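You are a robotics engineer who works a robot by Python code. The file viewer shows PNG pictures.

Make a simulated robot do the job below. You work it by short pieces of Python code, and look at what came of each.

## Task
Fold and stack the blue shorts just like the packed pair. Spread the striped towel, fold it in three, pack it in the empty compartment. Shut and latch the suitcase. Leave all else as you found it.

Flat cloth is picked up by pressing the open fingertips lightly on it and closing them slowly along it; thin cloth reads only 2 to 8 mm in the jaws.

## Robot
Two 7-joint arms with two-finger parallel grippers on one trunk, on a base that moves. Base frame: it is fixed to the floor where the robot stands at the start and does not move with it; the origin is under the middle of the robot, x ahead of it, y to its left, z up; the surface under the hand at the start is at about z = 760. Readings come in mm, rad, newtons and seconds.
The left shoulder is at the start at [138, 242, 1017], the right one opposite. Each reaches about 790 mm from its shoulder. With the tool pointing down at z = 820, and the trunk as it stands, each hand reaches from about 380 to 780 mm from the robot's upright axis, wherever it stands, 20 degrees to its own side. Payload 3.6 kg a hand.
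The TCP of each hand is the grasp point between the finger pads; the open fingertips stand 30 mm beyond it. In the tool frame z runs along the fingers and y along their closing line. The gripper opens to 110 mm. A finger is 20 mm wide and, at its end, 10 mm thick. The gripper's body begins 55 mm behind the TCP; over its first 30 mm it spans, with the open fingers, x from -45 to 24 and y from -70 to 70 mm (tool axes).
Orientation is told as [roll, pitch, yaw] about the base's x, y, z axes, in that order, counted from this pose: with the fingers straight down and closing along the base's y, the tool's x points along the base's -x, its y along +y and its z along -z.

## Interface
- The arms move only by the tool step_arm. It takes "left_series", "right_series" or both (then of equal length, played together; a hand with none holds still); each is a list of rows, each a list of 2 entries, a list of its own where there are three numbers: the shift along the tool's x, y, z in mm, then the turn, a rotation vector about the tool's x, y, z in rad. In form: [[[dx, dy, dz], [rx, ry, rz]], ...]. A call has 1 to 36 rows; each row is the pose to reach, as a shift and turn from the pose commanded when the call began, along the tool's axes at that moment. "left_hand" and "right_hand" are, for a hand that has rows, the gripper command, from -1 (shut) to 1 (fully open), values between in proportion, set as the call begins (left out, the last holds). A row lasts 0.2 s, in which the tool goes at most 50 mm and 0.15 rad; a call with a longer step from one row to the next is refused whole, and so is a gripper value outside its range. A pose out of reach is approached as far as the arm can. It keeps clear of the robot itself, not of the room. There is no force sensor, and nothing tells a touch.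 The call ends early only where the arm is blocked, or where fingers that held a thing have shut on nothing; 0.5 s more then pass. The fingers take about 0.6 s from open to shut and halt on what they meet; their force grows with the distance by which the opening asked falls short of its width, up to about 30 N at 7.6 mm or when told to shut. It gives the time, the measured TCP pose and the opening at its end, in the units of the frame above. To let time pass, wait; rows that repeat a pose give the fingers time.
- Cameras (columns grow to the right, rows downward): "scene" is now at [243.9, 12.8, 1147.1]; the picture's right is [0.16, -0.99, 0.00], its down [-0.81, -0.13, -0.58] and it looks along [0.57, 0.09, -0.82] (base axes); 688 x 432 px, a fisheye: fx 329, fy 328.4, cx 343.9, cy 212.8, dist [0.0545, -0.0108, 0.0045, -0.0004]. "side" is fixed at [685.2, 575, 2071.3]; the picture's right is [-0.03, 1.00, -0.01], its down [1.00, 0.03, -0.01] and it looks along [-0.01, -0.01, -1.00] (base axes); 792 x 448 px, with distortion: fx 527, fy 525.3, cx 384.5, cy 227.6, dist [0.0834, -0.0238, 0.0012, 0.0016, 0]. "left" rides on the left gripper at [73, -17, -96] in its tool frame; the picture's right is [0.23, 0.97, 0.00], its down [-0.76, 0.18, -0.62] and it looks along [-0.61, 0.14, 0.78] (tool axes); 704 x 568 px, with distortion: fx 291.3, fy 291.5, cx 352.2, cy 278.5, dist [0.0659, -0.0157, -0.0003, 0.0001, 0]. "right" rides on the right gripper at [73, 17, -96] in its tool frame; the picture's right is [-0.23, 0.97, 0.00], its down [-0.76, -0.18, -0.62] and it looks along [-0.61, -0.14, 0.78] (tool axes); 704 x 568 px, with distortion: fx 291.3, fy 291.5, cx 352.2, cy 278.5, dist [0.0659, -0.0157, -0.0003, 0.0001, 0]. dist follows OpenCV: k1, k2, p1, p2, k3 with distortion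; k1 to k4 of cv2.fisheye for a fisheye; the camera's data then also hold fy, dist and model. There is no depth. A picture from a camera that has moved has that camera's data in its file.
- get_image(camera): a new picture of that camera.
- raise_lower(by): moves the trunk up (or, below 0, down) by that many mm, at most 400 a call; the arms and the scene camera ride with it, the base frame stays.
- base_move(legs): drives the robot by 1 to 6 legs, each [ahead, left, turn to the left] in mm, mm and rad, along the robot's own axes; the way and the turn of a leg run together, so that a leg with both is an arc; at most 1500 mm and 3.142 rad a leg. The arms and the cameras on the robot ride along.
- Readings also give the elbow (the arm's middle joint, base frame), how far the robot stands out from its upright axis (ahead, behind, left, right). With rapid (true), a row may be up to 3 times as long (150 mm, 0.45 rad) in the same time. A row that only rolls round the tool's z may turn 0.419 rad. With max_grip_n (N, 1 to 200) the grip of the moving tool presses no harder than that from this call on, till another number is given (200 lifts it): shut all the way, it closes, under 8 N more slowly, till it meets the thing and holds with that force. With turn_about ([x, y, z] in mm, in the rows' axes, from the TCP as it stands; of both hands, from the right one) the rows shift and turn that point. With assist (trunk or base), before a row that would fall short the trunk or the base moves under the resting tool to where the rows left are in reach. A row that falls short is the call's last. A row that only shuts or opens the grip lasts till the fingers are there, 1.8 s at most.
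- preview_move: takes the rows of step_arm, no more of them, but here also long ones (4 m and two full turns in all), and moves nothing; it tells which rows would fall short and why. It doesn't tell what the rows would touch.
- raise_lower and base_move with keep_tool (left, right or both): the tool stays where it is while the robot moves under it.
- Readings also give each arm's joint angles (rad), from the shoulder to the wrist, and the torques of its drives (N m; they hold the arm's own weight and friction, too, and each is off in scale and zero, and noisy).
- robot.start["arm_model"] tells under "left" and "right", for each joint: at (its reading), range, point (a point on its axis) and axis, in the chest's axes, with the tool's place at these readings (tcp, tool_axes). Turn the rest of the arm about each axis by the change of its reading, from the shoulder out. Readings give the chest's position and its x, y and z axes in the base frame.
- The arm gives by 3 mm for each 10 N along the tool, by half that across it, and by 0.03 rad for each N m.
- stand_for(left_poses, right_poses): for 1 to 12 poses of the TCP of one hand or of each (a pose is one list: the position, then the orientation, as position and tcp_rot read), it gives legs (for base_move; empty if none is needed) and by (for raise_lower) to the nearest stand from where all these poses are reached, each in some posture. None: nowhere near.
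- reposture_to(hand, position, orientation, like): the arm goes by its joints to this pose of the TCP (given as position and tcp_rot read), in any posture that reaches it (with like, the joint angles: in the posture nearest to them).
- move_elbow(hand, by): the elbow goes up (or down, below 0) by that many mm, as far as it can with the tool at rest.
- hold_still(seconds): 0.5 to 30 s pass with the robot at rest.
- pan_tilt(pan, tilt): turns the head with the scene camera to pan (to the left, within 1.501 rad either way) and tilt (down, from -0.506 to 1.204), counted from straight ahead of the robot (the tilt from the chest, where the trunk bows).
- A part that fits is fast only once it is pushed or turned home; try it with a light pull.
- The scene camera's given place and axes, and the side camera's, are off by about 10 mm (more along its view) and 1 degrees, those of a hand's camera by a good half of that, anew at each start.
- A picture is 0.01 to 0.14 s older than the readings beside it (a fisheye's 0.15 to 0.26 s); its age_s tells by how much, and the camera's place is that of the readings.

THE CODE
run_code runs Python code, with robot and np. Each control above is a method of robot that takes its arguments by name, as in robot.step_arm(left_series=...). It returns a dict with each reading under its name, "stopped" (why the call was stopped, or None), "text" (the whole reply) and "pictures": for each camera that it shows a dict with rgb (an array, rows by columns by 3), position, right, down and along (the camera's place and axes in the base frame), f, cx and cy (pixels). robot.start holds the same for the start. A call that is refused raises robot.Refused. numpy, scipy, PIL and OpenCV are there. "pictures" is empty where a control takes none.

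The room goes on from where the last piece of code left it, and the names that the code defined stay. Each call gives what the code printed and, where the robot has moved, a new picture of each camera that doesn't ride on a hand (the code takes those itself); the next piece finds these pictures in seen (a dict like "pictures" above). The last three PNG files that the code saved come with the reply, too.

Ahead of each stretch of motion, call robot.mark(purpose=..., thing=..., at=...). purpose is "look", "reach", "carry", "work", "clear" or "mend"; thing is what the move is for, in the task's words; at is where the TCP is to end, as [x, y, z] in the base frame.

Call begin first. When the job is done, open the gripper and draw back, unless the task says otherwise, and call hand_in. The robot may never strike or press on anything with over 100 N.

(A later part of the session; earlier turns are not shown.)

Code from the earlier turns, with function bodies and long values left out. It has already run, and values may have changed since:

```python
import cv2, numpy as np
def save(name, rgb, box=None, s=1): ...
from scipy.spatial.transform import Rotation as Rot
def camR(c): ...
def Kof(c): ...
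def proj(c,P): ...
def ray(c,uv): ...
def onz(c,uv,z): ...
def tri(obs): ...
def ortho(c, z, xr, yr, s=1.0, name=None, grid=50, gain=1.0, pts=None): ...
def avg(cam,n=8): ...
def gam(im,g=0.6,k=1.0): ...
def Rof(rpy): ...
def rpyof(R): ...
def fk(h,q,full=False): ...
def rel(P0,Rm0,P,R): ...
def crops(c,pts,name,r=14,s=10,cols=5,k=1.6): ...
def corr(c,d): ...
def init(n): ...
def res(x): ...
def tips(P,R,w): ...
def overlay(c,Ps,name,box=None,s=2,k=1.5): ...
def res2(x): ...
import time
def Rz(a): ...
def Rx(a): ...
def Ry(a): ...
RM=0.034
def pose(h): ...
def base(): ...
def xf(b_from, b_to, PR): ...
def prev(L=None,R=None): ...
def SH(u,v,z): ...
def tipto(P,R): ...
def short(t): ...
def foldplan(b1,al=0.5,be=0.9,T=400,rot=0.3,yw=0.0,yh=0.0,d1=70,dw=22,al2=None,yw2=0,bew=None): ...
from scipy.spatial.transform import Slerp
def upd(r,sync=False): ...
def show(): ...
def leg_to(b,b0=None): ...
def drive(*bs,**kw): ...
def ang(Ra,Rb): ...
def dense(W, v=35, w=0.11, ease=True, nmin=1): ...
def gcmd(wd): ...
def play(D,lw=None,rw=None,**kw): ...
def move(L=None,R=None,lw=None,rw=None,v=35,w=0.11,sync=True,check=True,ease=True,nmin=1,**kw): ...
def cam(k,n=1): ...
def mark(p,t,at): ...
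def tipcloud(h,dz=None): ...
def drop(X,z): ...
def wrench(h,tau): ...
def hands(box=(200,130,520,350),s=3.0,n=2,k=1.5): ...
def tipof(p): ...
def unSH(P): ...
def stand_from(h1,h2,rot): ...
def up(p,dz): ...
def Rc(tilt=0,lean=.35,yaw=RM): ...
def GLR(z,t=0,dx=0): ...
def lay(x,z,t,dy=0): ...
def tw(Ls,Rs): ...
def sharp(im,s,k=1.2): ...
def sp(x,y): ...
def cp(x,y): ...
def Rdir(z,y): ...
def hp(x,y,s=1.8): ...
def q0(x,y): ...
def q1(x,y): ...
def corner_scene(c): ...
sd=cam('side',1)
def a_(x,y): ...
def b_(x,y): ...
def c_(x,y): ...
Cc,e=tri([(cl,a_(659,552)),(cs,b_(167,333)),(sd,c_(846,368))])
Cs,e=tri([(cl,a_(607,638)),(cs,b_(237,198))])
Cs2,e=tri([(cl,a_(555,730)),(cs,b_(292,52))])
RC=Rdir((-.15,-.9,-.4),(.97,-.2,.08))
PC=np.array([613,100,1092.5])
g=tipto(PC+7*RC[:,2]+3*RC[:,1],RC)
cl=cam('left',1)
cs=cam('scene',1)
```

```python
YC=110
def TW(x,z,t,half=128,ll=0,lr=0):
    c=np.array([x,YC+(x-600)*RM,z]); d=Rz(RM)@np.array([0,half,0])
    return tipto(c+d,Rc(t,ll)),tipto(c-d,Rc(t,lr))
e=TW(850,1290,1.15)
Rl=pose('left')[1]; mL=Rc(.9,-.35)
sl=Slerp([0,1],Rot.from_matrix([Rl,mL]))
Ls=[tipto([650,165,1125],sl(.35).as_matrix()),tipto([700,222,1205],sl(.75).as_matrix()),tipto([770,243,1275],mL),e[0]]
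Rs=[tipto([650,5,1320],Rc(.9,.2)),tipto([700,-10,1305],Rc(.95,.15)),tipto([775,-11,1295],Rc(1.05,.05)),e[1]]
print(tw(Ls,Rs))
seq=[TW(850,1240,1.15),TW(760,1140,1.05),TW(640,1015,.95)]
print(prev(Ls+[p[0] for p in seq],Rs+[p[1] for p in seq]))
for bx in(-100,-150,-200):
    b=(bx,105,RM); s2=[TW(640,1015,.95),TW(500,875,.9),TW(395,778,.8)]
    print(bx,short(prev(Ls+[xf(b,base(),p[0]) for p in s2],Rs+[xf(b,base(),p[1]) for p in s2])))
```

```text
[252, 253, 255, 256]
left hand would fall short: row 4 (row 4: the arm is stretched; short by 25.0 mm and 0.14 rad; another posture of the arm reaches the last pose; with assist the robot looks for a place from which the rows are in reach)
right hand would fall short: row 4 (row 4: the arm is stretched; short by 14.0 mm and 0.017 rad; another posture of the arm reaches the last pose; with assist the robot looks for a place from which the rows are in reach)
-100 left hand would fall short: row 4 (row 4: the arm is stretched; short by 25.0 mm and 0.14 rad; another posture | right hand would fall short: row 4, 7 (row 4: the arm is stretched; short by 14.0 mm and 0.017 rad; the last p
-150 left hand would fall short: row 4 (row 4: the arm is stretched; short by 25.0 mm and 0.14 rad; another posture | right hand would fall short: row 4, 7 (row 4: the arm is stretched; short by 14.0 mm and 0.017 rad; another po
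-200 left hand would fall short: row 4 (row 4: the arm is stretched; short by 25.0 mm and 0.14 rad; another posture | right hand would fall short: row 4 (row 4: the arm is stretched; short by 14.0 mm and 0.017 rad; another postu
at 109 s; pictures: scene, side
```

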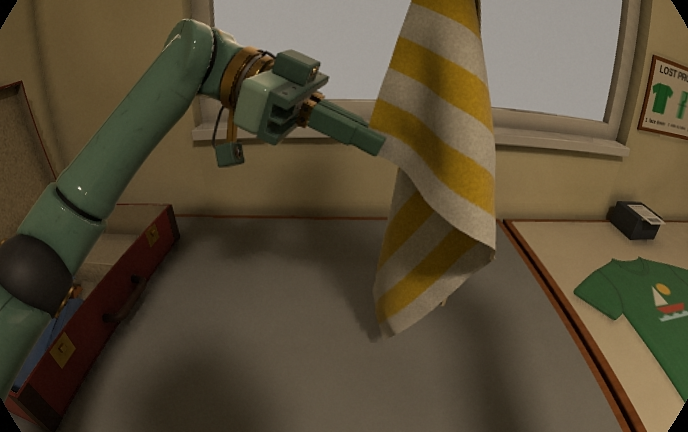

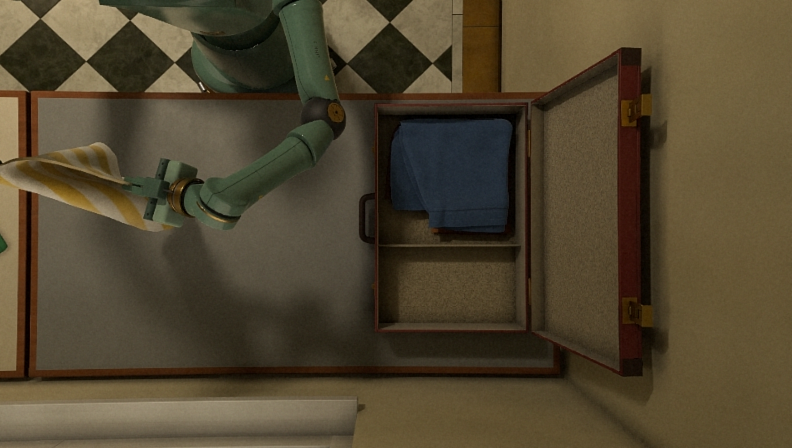

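```python
e=TW(835,1272,1.3)
Ls[-1]=e[0]; Rs[-1]=e[1]
Ls[-2]=tipto([765,243,1270],Rc(1.05,-.3)); Rs[-2]=tipto([770,-11,1290],Rc(1.12,.05))
for bx in(-100,-140,-180):
    b=(bx,105,RM); s2=[TW(640,1015,.95),TW(500,875,.85,ll=-.15,lr=.15),TW(392,776,.72,ll=-.25,lr=.25)]
    print(bx,short(prev(Ls+[xf(b,base(),p[0]) for p in s2],Rs+[xf(b,base(),p[1]) for p in s2])))
mark('work','striped towel',e[0][0])
r=move(L=Ls,R=Rs,v=25,w=.1); show()
cl,cr=hands(None,1.2,1)
```

```text
-100 right hand would fall short: row 7 (row 7: joint 5 at its end (1 is at the shoulder); short by 68.0 mm and 0.0
-140 right hand would fall short: row 7 (row 7: joint 5 at its end (1 is at the shoulder); short by 32.0 mm and 0.0
-180 every row is in reach
left [800.9, 245.6, 1281.1] [1.304, 0.001, -1.532] w 2.9 err [-0.9  0.7  1.1] elbow [438.1, 386.0, 1158.0]
   q [2.332, 0.159, -1.141, 0.894, 1.147, -1.436, -0.459] tau [17.58, 1.2, 4.49, -0.21, -0.49, 0.37, -0.06]
right [810.4, -11.2, 1279.8] [1.302, -0.005, -1.538] w 2.6 err [-0.1 -0.3 -0.2] elbow [440.0, -176.8, 1177.9]
   q [2.433, 0.271, -1.403, 0.944, -2.539, 1.304, -1.187] tau [17.93, 0.62, 5.94, -1.15, -0.77, -0.55, -0.01]
base [31.1, 109.2, 0.034] chest [148.8, 111.7, 1024.2] t 113.3
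at 114 s; pictures: scene, side, a.png, b.png
```

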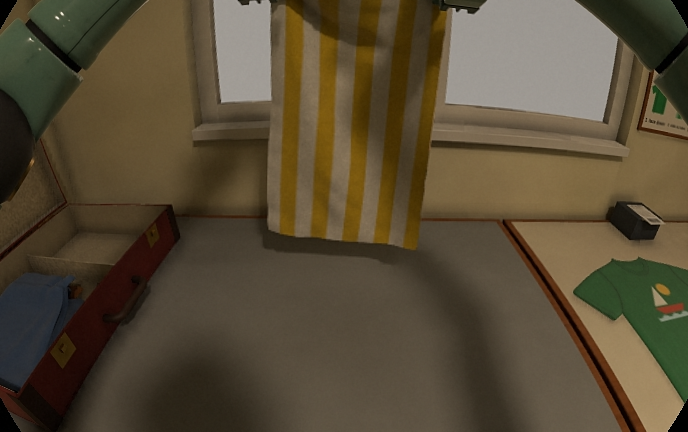

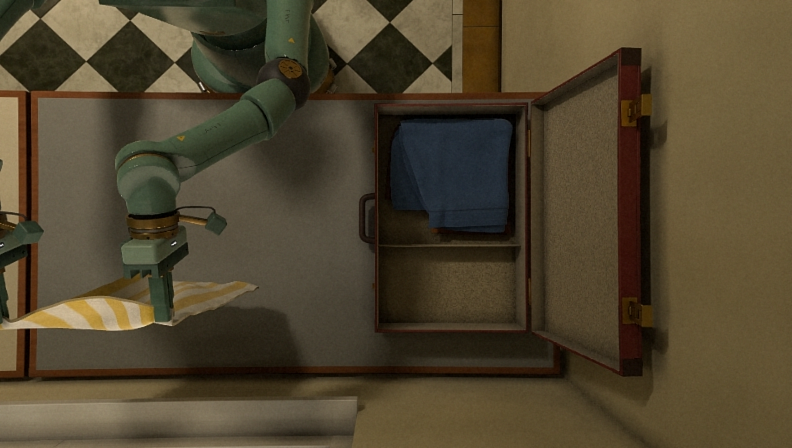

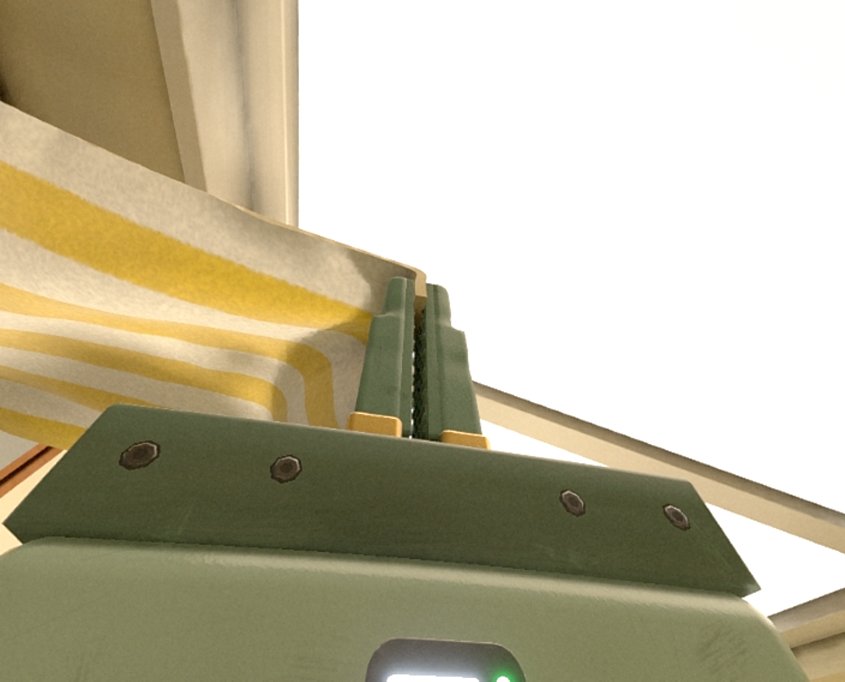

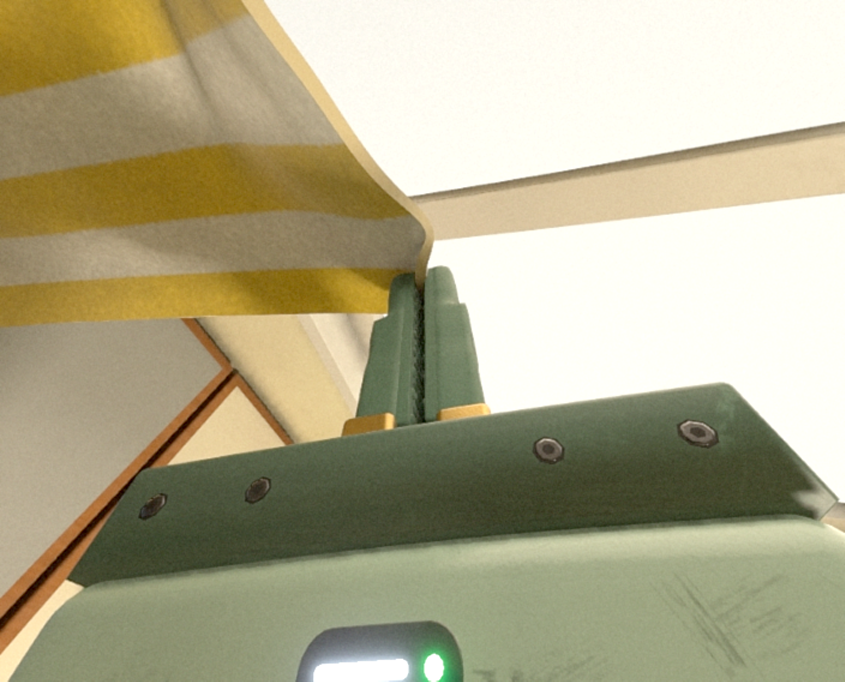

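```python
time.sleep(2)
cs=cam('scene',1); sd=cam('side',1)
save('a.png',gam(cs['f32'],.7,1.8),(240,0,480,280),4); save('b.png',gam(sd['f32'],.7,1.8),(0,250,280,345),5)
```

```text
at 117 s; pictures: a.png, b.png
```

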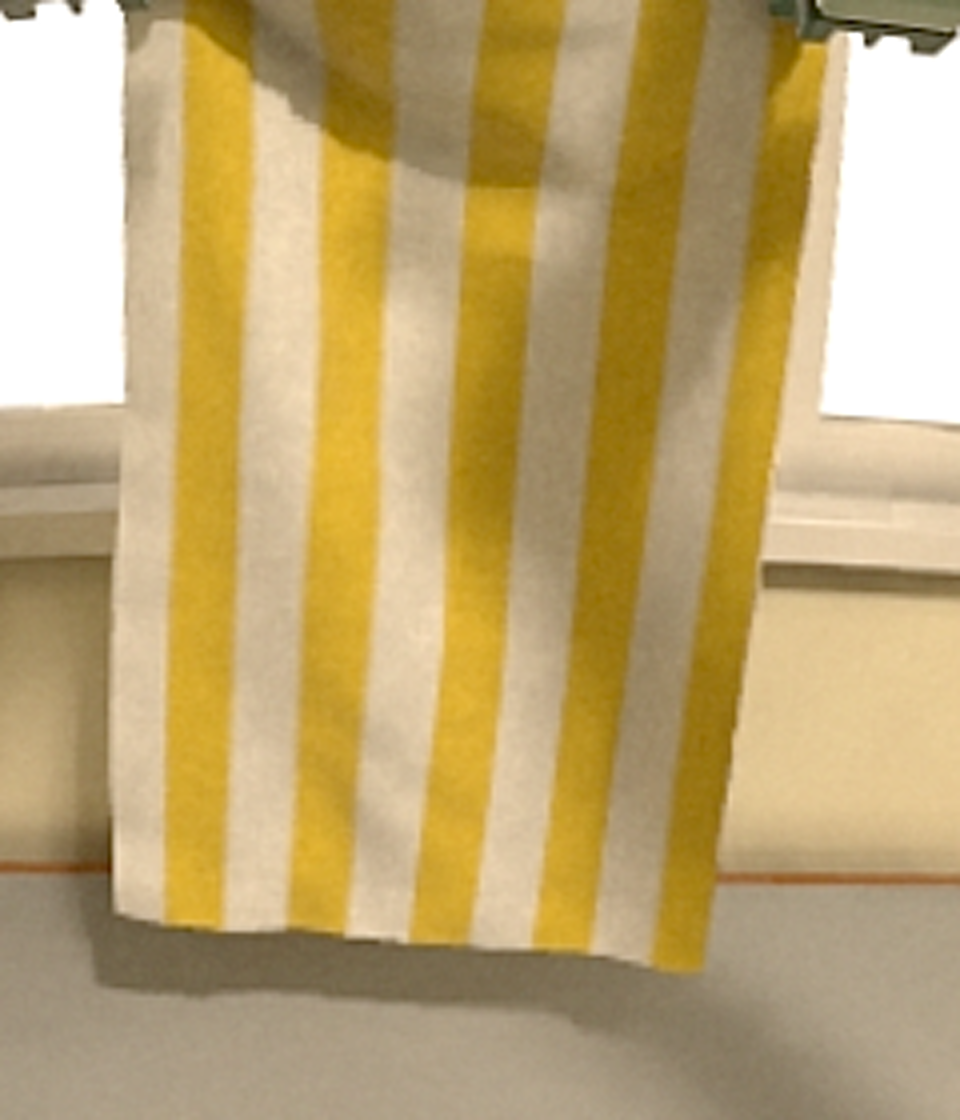

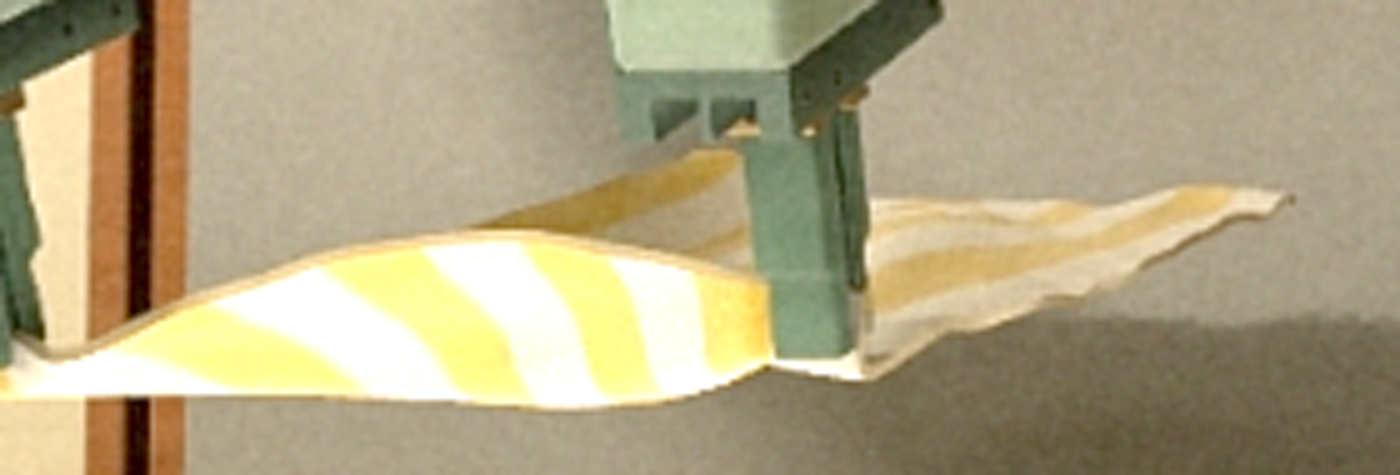

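```python
D_,e1=tri([(cs,(240+115/4-.5,912/4-.5)),(sd,(1293/5-.5,250+196/5-.5))]); B_,e2=tri([(cs,(240+705/4-.5,970/4-.5)),(sd,(705/5-.5,250+150/5-.5))])
print(D_,e1,B_,e2,np.linalg.norm(D_-B_))
```

```text
[828.75932378 281.86974936 858.31076845] [1.3, 1.3] [817.68759023   3.86618018 841.40133863] [3.3, 3.3] 278.73732541180794
at 117 s; pictures: none, as the robot has not moved
```

```python
for i in range(8):
    c=robot.get_image(camera='scene')['pictures']['scene']; im=c['rgb'].astype(float)
    yel=(im[:,:,0]-im[:,:,2]>55)&(im[:,:,0]>80)
    row=np.where(yel[226,250:450])[0]+250; col=np.where(yel[200:280,408])[0]+200
    print(row.min(),row.max(),col.max() if len(col) else None)
    time.sleep(.25)
```

```text
281 410 242
281 411 242
280 412 242
281 412 242
281 410 242
281 412 242
280 413 242
281 412 242
at 117 s; pictures: none, as the robot has not moved
```

```python
def TW2(x,z,t,dl=(0,0),half=131,ll=0,lr=0):
    a,b=TW(x,z,t,half,ll,lr); return (a[0]+[dl[0],0,dl[1]],a[1]),b
for tend,ll in[(.45,.1),(.3,.15),(.2,.15),(.1,.1),(.3,0)]:
    seq=[TW2(850,1225,1.28,(0,-8)),TW2(848,1180,1.2,(0,-10)),TW2(760,1105,1.1,(3,-8)),TW2(630,990,.9,(6,-6)),TW2(505,872,.6,(9,-3),ll=-ll/2,lr=ll/2),TW2(402,775,tend,(10,0),ll=-ll,lr=ll)]
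    print(tend,ll,short(prev([p[0] for p in seq],[p[1] for p in seq])))
```

```text
0.45 0.1 left hand would fall short: row 6 (row 6: joint 4 at its end (1 is at the shoulder); short by 117.0 mm and 0.1 | right hand would fall short: row 5, 6 (row 5: joint 4 at its end (1 is at the shoulder); short by 21.0 mm and 
0.3 0.15 left hand would fall short: row 6 (row 6: joint 4 at its end (1 is at the shoulder); short by 110.0 mm and 0.2 | right hand would fall short: row 5, 6 (row 5: joint 4 at its end (1 is at the shoulder); short by 22.0 mm and 
0.2 0.15 left hand would fall short: row 6 (row 6: joint 4 at its end (1 is at the shoulder); short by 97.0 mm and 0.31 | right hand would fall short: row 5, 6 (row 5: joint 4 at its end (1 is at the shoulder); short by 22.0 mm and 
0.1 0.1 right hand would fall short: row 5, 6 (row 5: joint 4 at its end (1 is at the shoulder); short by 21.0 mm and 
0.3 0 left hand would fall short: row 6 (row 6: joint 4 at its end (1 is at the shoulder); short by 82.0 mm and 0.19 | right hand would fall short: row 5, 6 (row 5: joint 4 at its end (1 is at the shoulder); short by 12.0 mm and
at 117 s; pictures: scene, side
```

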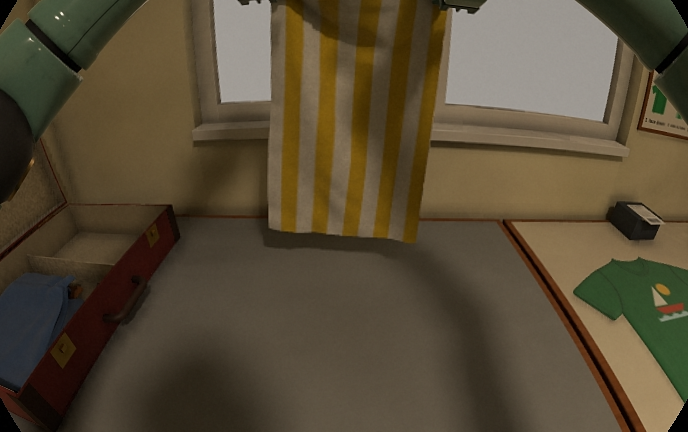

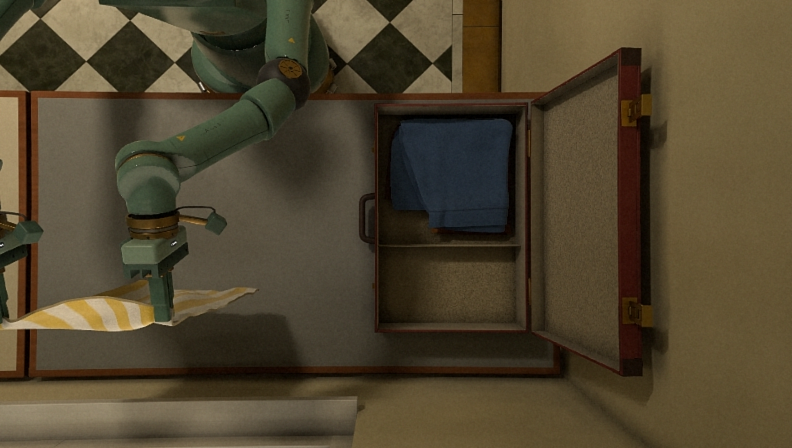

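```python
for tend,t5,xe in[(.1,.35,404),(.0,.3,404),(0,.2,408)]:
    seq=[TW2(850,1225,1.28,(0,-8)),TW2(848,1180,1.15,(0,-10)),TW2(760,1105,.95,(3,-8)),TW2(630,990,.62,(6,-6)),TW2(505,872,t5,(9,-3)),TW2(xe,770,tend,(10,0))]
    print(tend,short(prev([p[0] for p in seq],[p[1] for p in seq])))
```

```text
0.1 right hand would fall short: row 6 (row 6: joint 4 at its end (1 is at the shoulder); short by 24.0 mm and 0.0
0.0 every row is in reach
0 every row is in reach
at 117 s; pictures: scene, side
```

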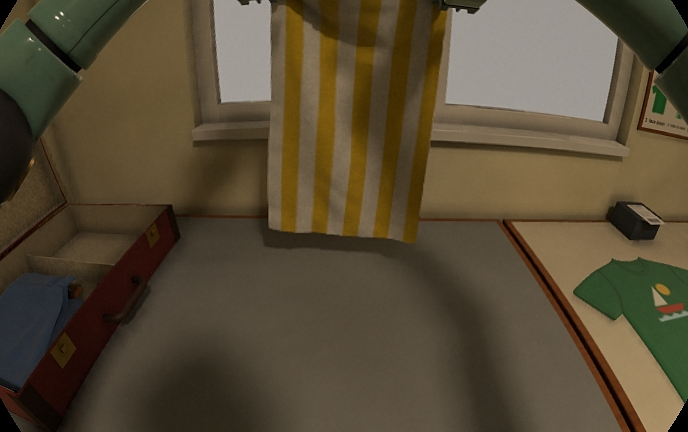

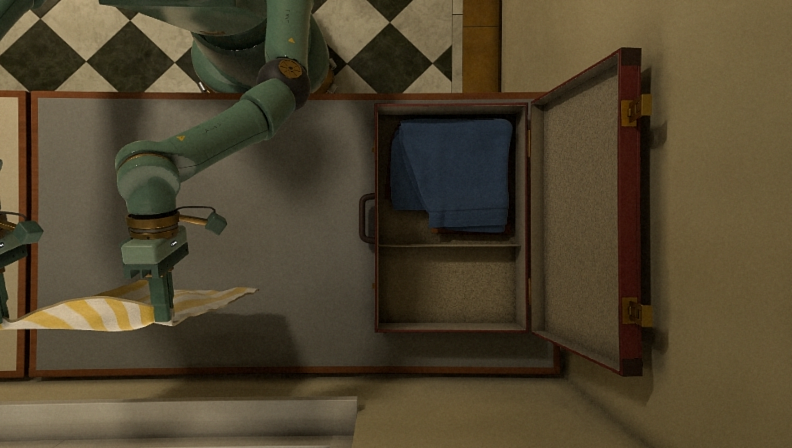

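```python
seq=[TW2(850,1228,1.28,(0,-8)),TW2(846,1182,1.15,(0,-10)),TW2(760,1108,.95,(3,-8)),TW2(630,992,.62,(6,-6)),TW2(505,875,.3,(9,-3)),TW2(408,775,0,(10,0))]
mark('work','striped towel',seq[-1][0][0])
r=robot.pan_tilt(pan=0.0,tilt=0.9); upd(r)
r=move(L=[p[0] for p in seq],R=[p[1] for p in seq],v=26); show()
cl,cr=hands(None,1.2,1)
sd=cam('side',3); ortho(sd,764,(330,900),(-120,340),2,'c.png',gain=1.6)
```

```text
left [413.3, 234.5, 804.4] [0.003, 0.0, -1.538] w 2.9 err [-0.2  0.1 -0.6] elbow [423.0, 523.9, 1006.0]
   q [1.873, 0.634, -1.625, 2.374, 2.089, -1.868, 0.768] tau [11.05, 0.71, 5.48, 0.14, 0.06, 0.11, 0.04]
right [410.5, -26.9, 806.6] [-0.005, 0.003, -1.534] w 2.6 err [-2.   0.6  1.6] elbow [426.2, -316.0, 1005.9]
   q [1.869, 0.764, -1.616, 2.456, -2.236, 1.873, -0.48] tau [11.75, 0.58, 6.42, 0.4, 0.29, 0.01, -0.03]
base [31.2, 109.2, 0.034] chest [149.5, 111.8, 1022.9] t 124.4
at 124 s; pictures: scene, side, a.png, b.png, c.png
```

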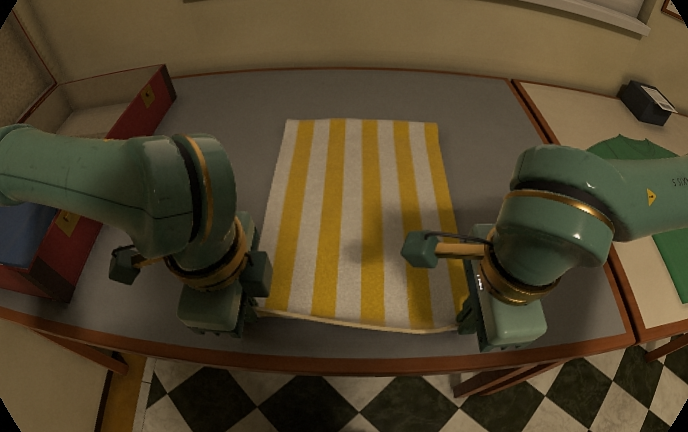

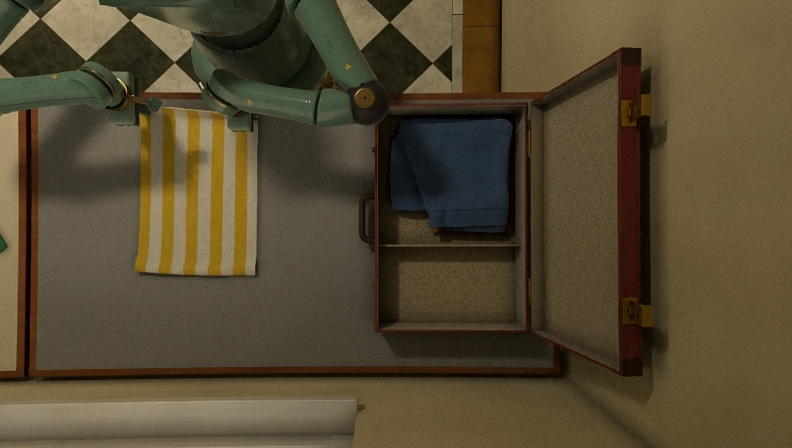

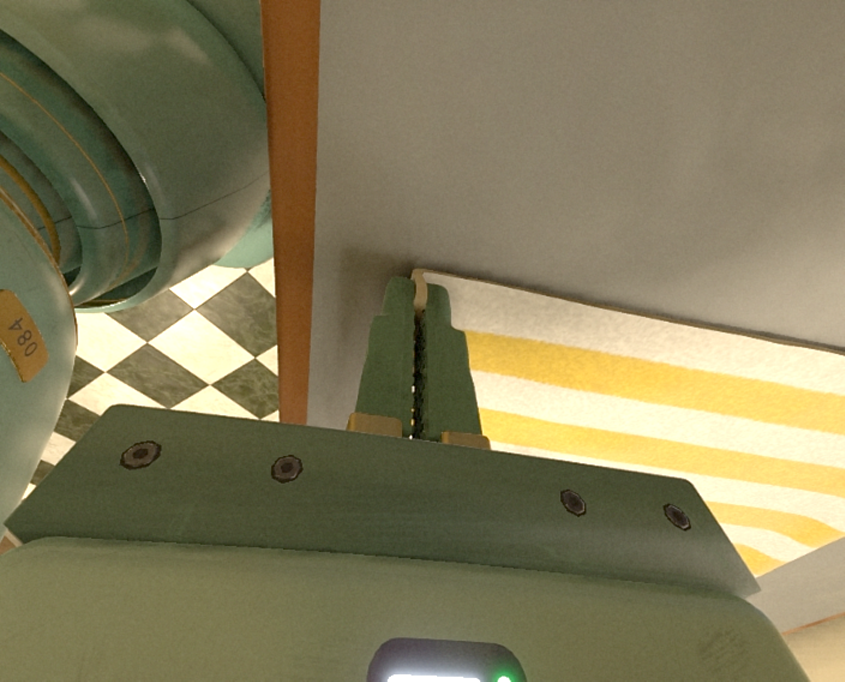

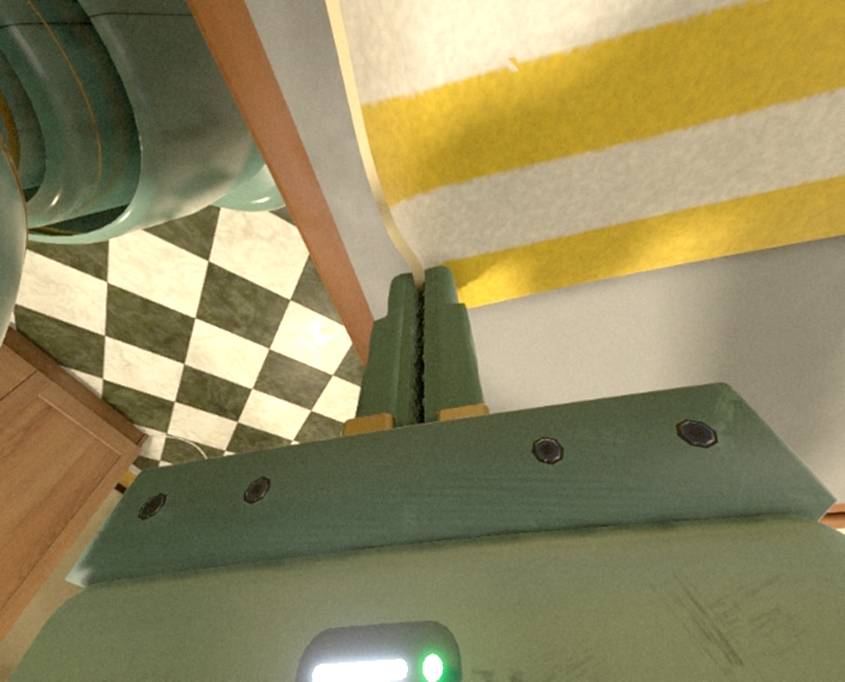

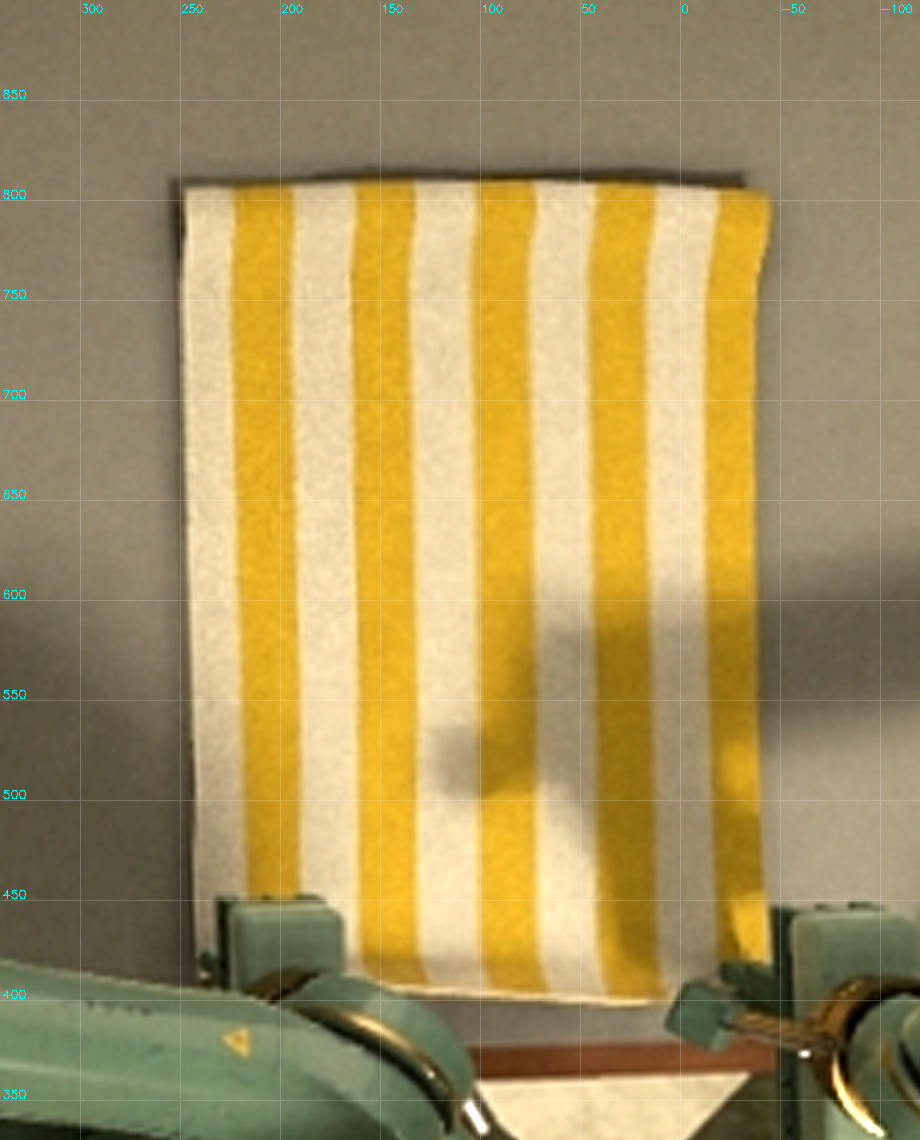

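```python
cs=cam('scene',8); sd=cam('side',8); cr=cam('right',3); cl=cam('left',3)
save('a.png',gam(cs['f32'],.7,1.7),(270,100,460,170),8); save('b.png',gam(sd['f32'],.7,1.6),(125,240,270,290),10)
save('c.png',gam(cl['f32'],.8,1.1),(500,230,704,480),4)
```

```text
at 124 s; pictures: a.png, b.png, c.png
```

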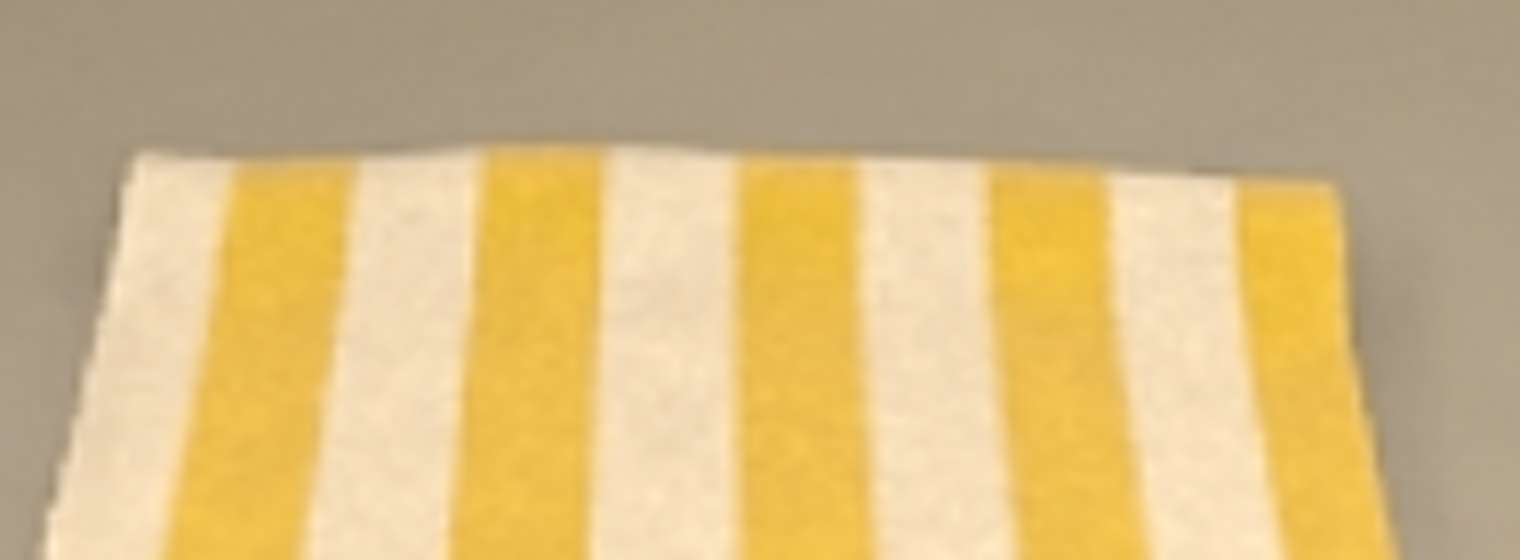

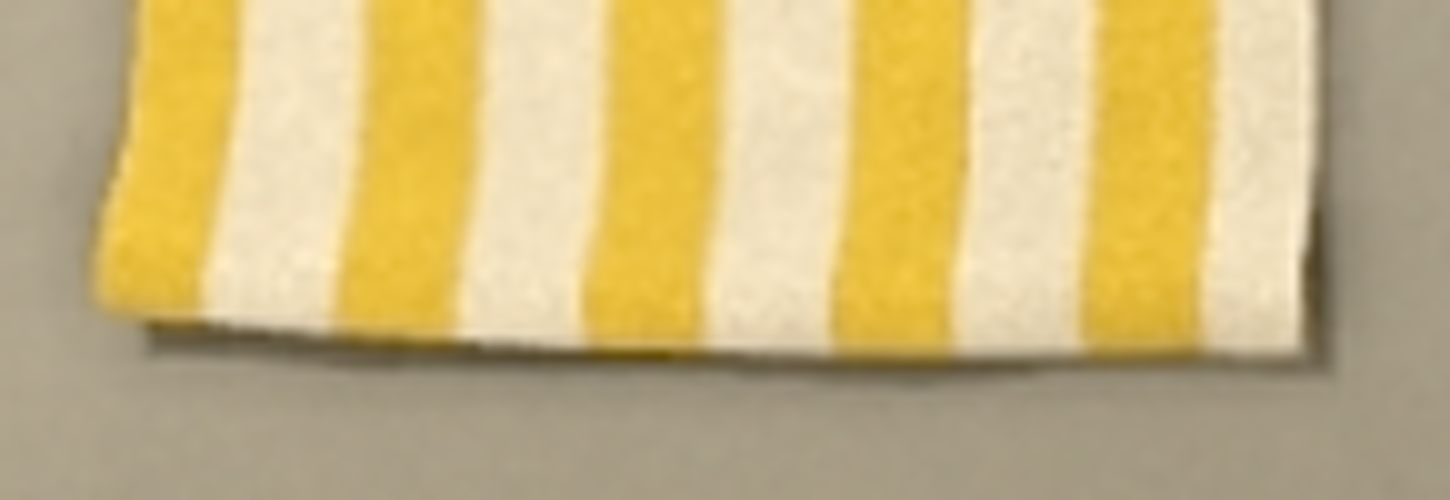

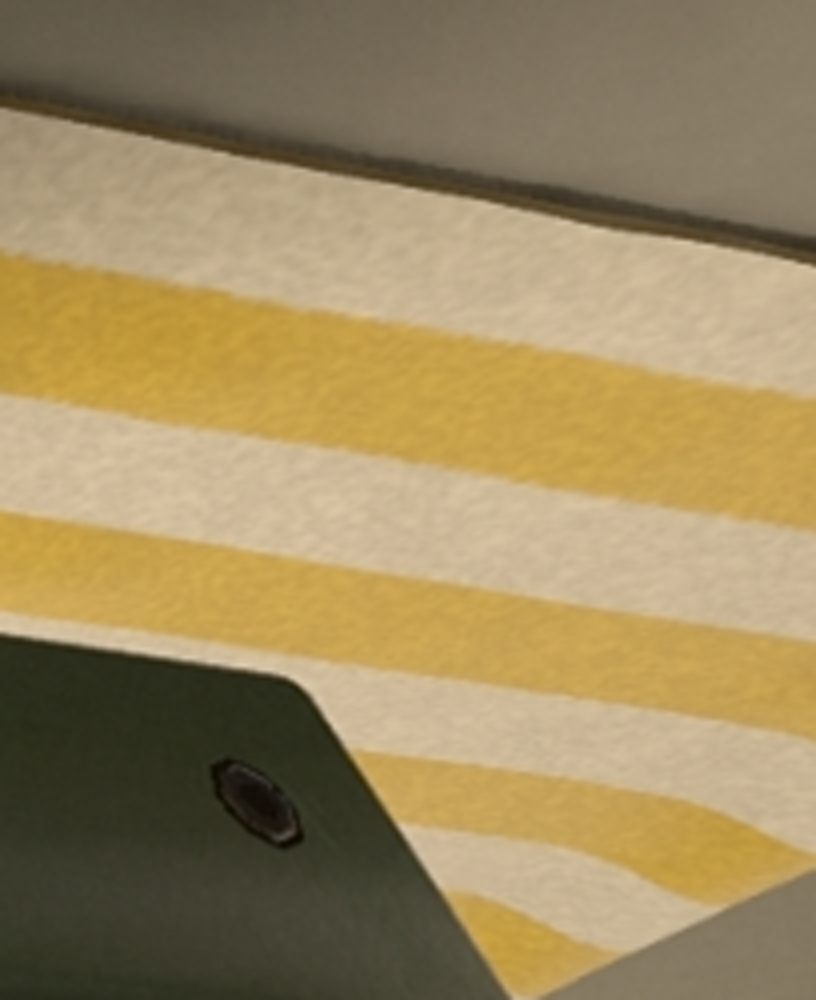

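```python
seq=[TW2(520,900,.35,(8,-3)),TW2(660,1050,.75,(5,-6)),TW2(780,1190,1.2,(2,-9)),TW2(825,1255,1.45,(0,-10)),TW2(885,1258,1.55,(0,-10))]
mark('mend','striped towel',seq[-1][0][0])
r=move(L=[p[0] for p in seq],R=[p[1] for p in seq],v=30,w=.12); show()
time.sleep(2)
cs=cam('scene',1); sd=cam('side',1)
save('a.png',gam(cs['f32'],.7,1.8),(240,0,480,160),5); save('b.png',gam(sd['f32'],.7,1.8),(0,270,280,365),5)
```

```text
left [852.5, 249.7, 1248.1] [1.547, 0.002, -1.539] w 2.9 err [ 1.9  0.1 -0.5] elbow [454.1, 392.9, 1117.0]
   q [2.201, 0.183, -1.22, 0.902, 0.75, -1.052, -0.393] tau [18.43, 1.63, 4.64, 0.37, -0.5, 0.19, 0.1]
right [858.9, -12.2, 1260.0] [1.546, -0.005, -1.536] w 2.6 err [-0.6  0.1  1.4] elbow [452.0, -176.9, 1155.0]
   q [2.37, 0.274, -1.567, 0.927, -2.665, 0.922, -0.803] tau [18.97, 1.23, 5.98, -1.92, -0.9, -0.43, 0.07]
base [31.1, 109.2, 0.034] chest [149.6, 111.9, 1023.1] t 129.6
at 132 s; pictures: scene, side, a.png, b.png
```

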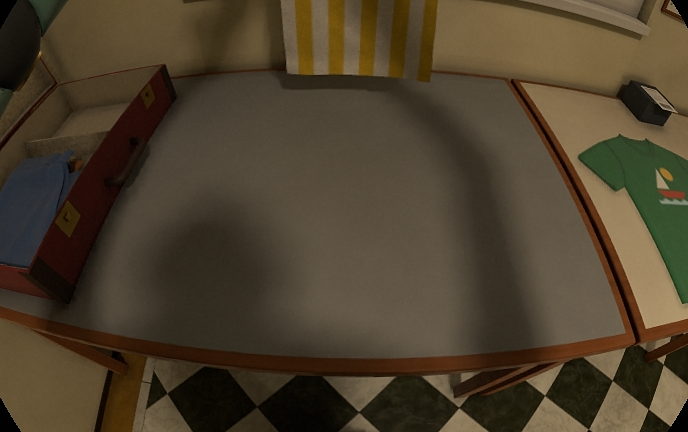

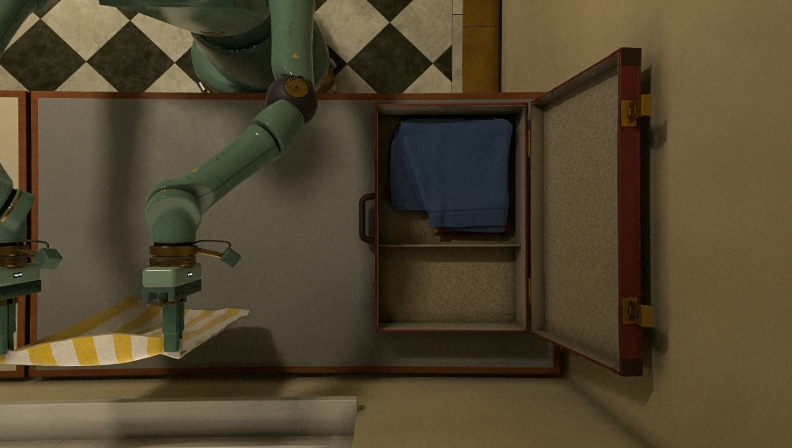

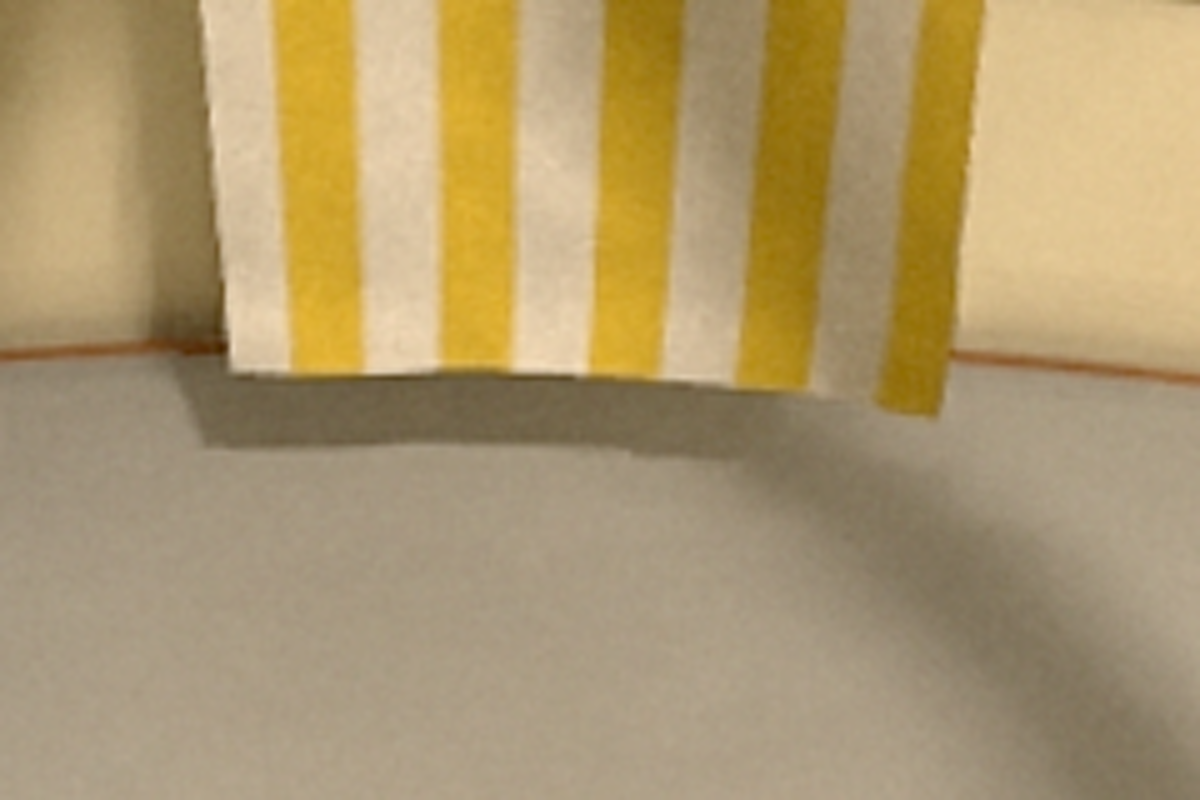

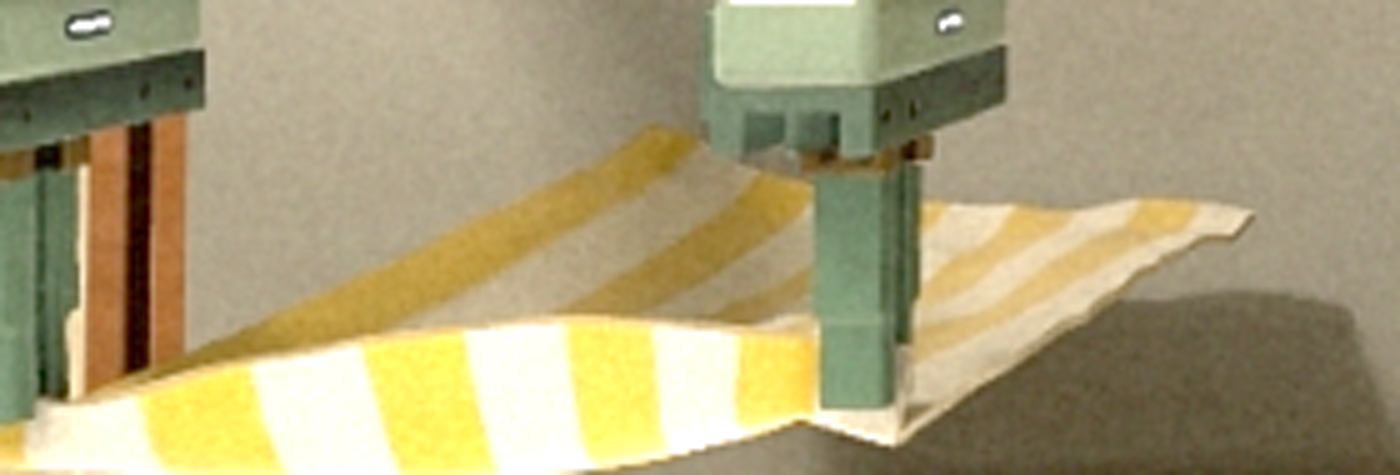

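```python
import inspect
show()
cs=cam('scene',3); sd=cam('side',3)
print(tri([(cs,(285.7,74)),(sd,(250,312.5))]), tri([(cs,(427.5,82.7)),(sd,(129,295))]))
save('a.png',cs['rgb'],None,2); save('b.png',sd['rgb'],None,2)
```

```text
left [852.5, 249.7, 1248.1] [1.547, 0.002, -1.539] w 2.9 err [ 1.9  0.1 -0.5] elbow [454.1, 392.9, 1117.0]
   q [2.201, 0.183, -1.22, 0.902, 0.75, -1.052, -0.393] tau [18.43, 1.63, 4.64, 0.37, -0.5, 0.19, 0.1]
right [858.9, -12.2, 1260.0] [1.546, -0.005, -1.536] w 2.6 err [-0.6  0.1  1.4] elbow [452.0, -176.9, 1155.0]
   q [2.37, 0.274, -1.567, 0.927, -2.665, 0.922, -0.803] tau [18.97, 1.23, 5.98, -1.92, -0.9, -0.43, 0.07]
base [31.1, 109.2, 0.034] chest [149.6, 111.9, 1023.1] t 129.6
(array([888.16851116, 259.10619153, 824.36726569]), [3.6, 3.6]) (array([854.63666522, -19.91424859, 832.07210521]), [1.2, 1.2])
at 135 s; pictures: a.png, b.png
```

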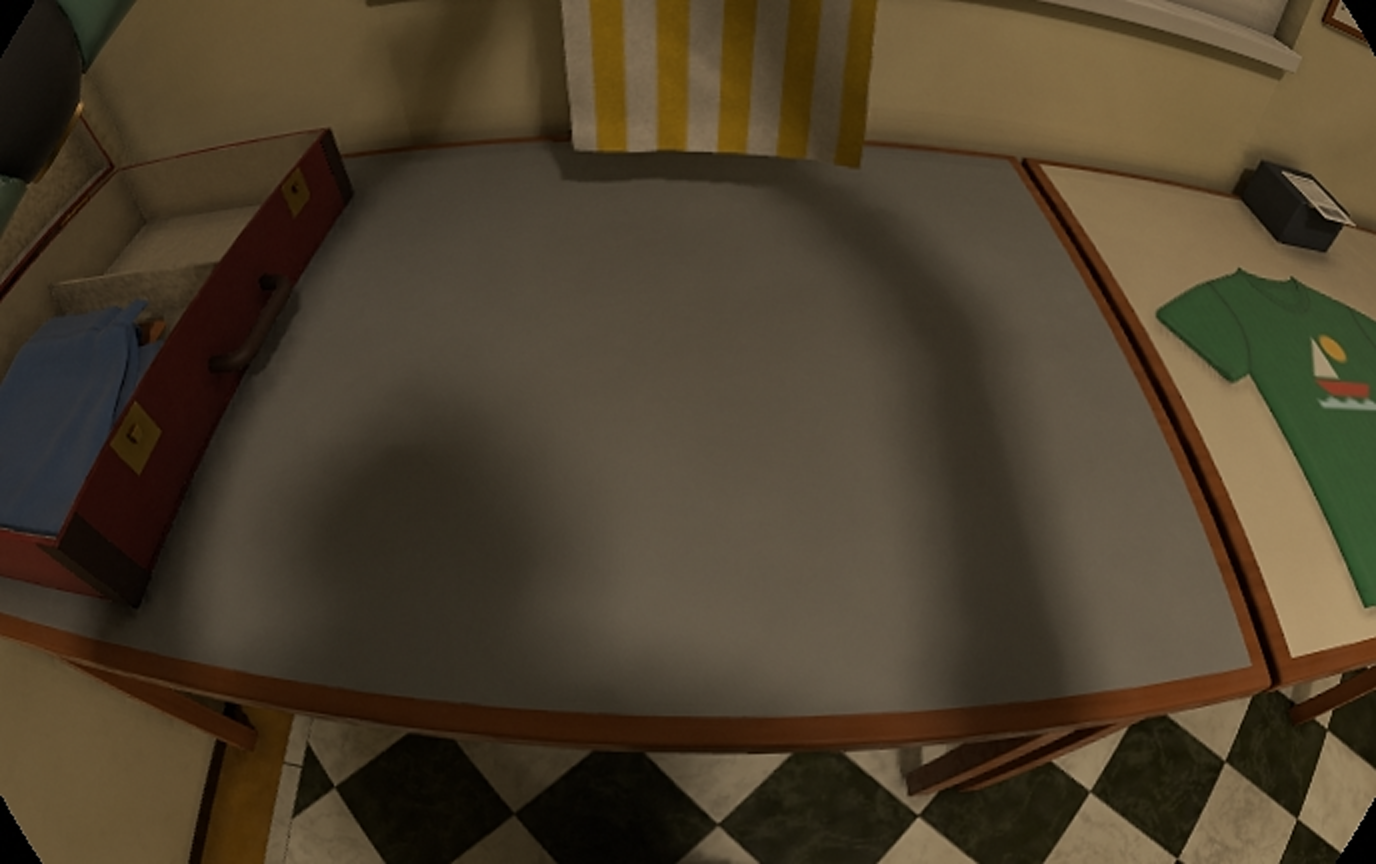

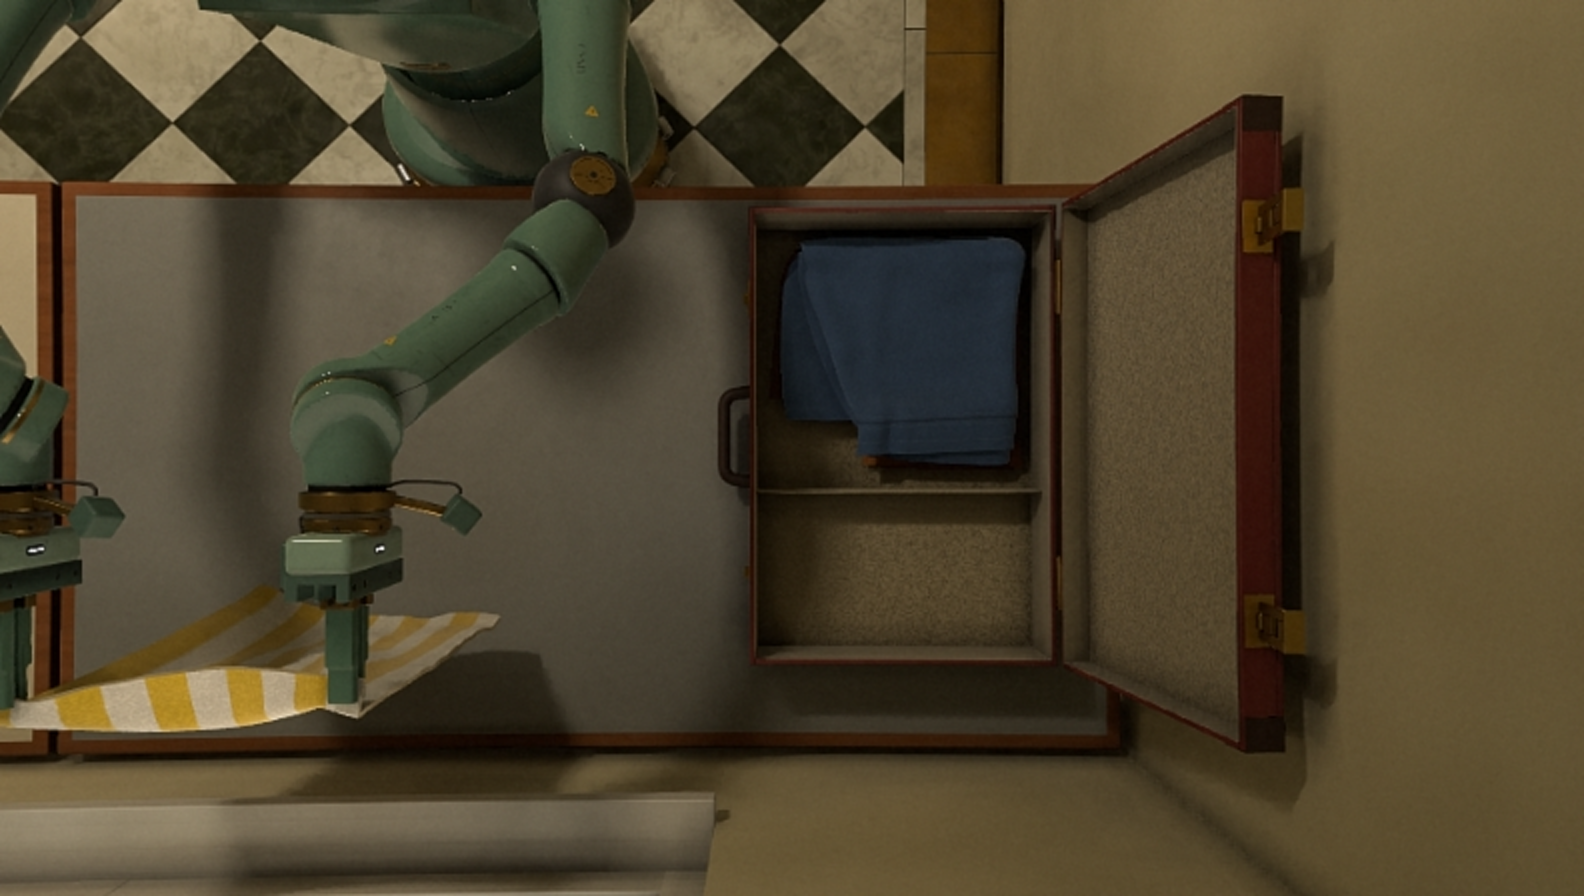

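```python
W=[TW2(925,1215,1.55,(0,-8)),TW2(905,1184,1.5,(0,-6)),TW2(860,1174,1.4,(0,-4)),TW2(800,1160,1.22,(0,-3))]
print(short(prev([w[0] for w in W],[w[1] for w in W])))
W2=[TW2(730,1128,1.0,(2,-2)),TW2(640,1062,.74,(4,0)),TW2(550,970,.45,(6,0)),TW2(470,865,.18,(8,0)),TW2(408,775,0,(10,0))]
print(short(prev([w[0] for w in W+W2],[w[1] for w in W+W2])))
```

```text
every row is in reach
every row is in reach
at 135 s; pictures: scene, side
```

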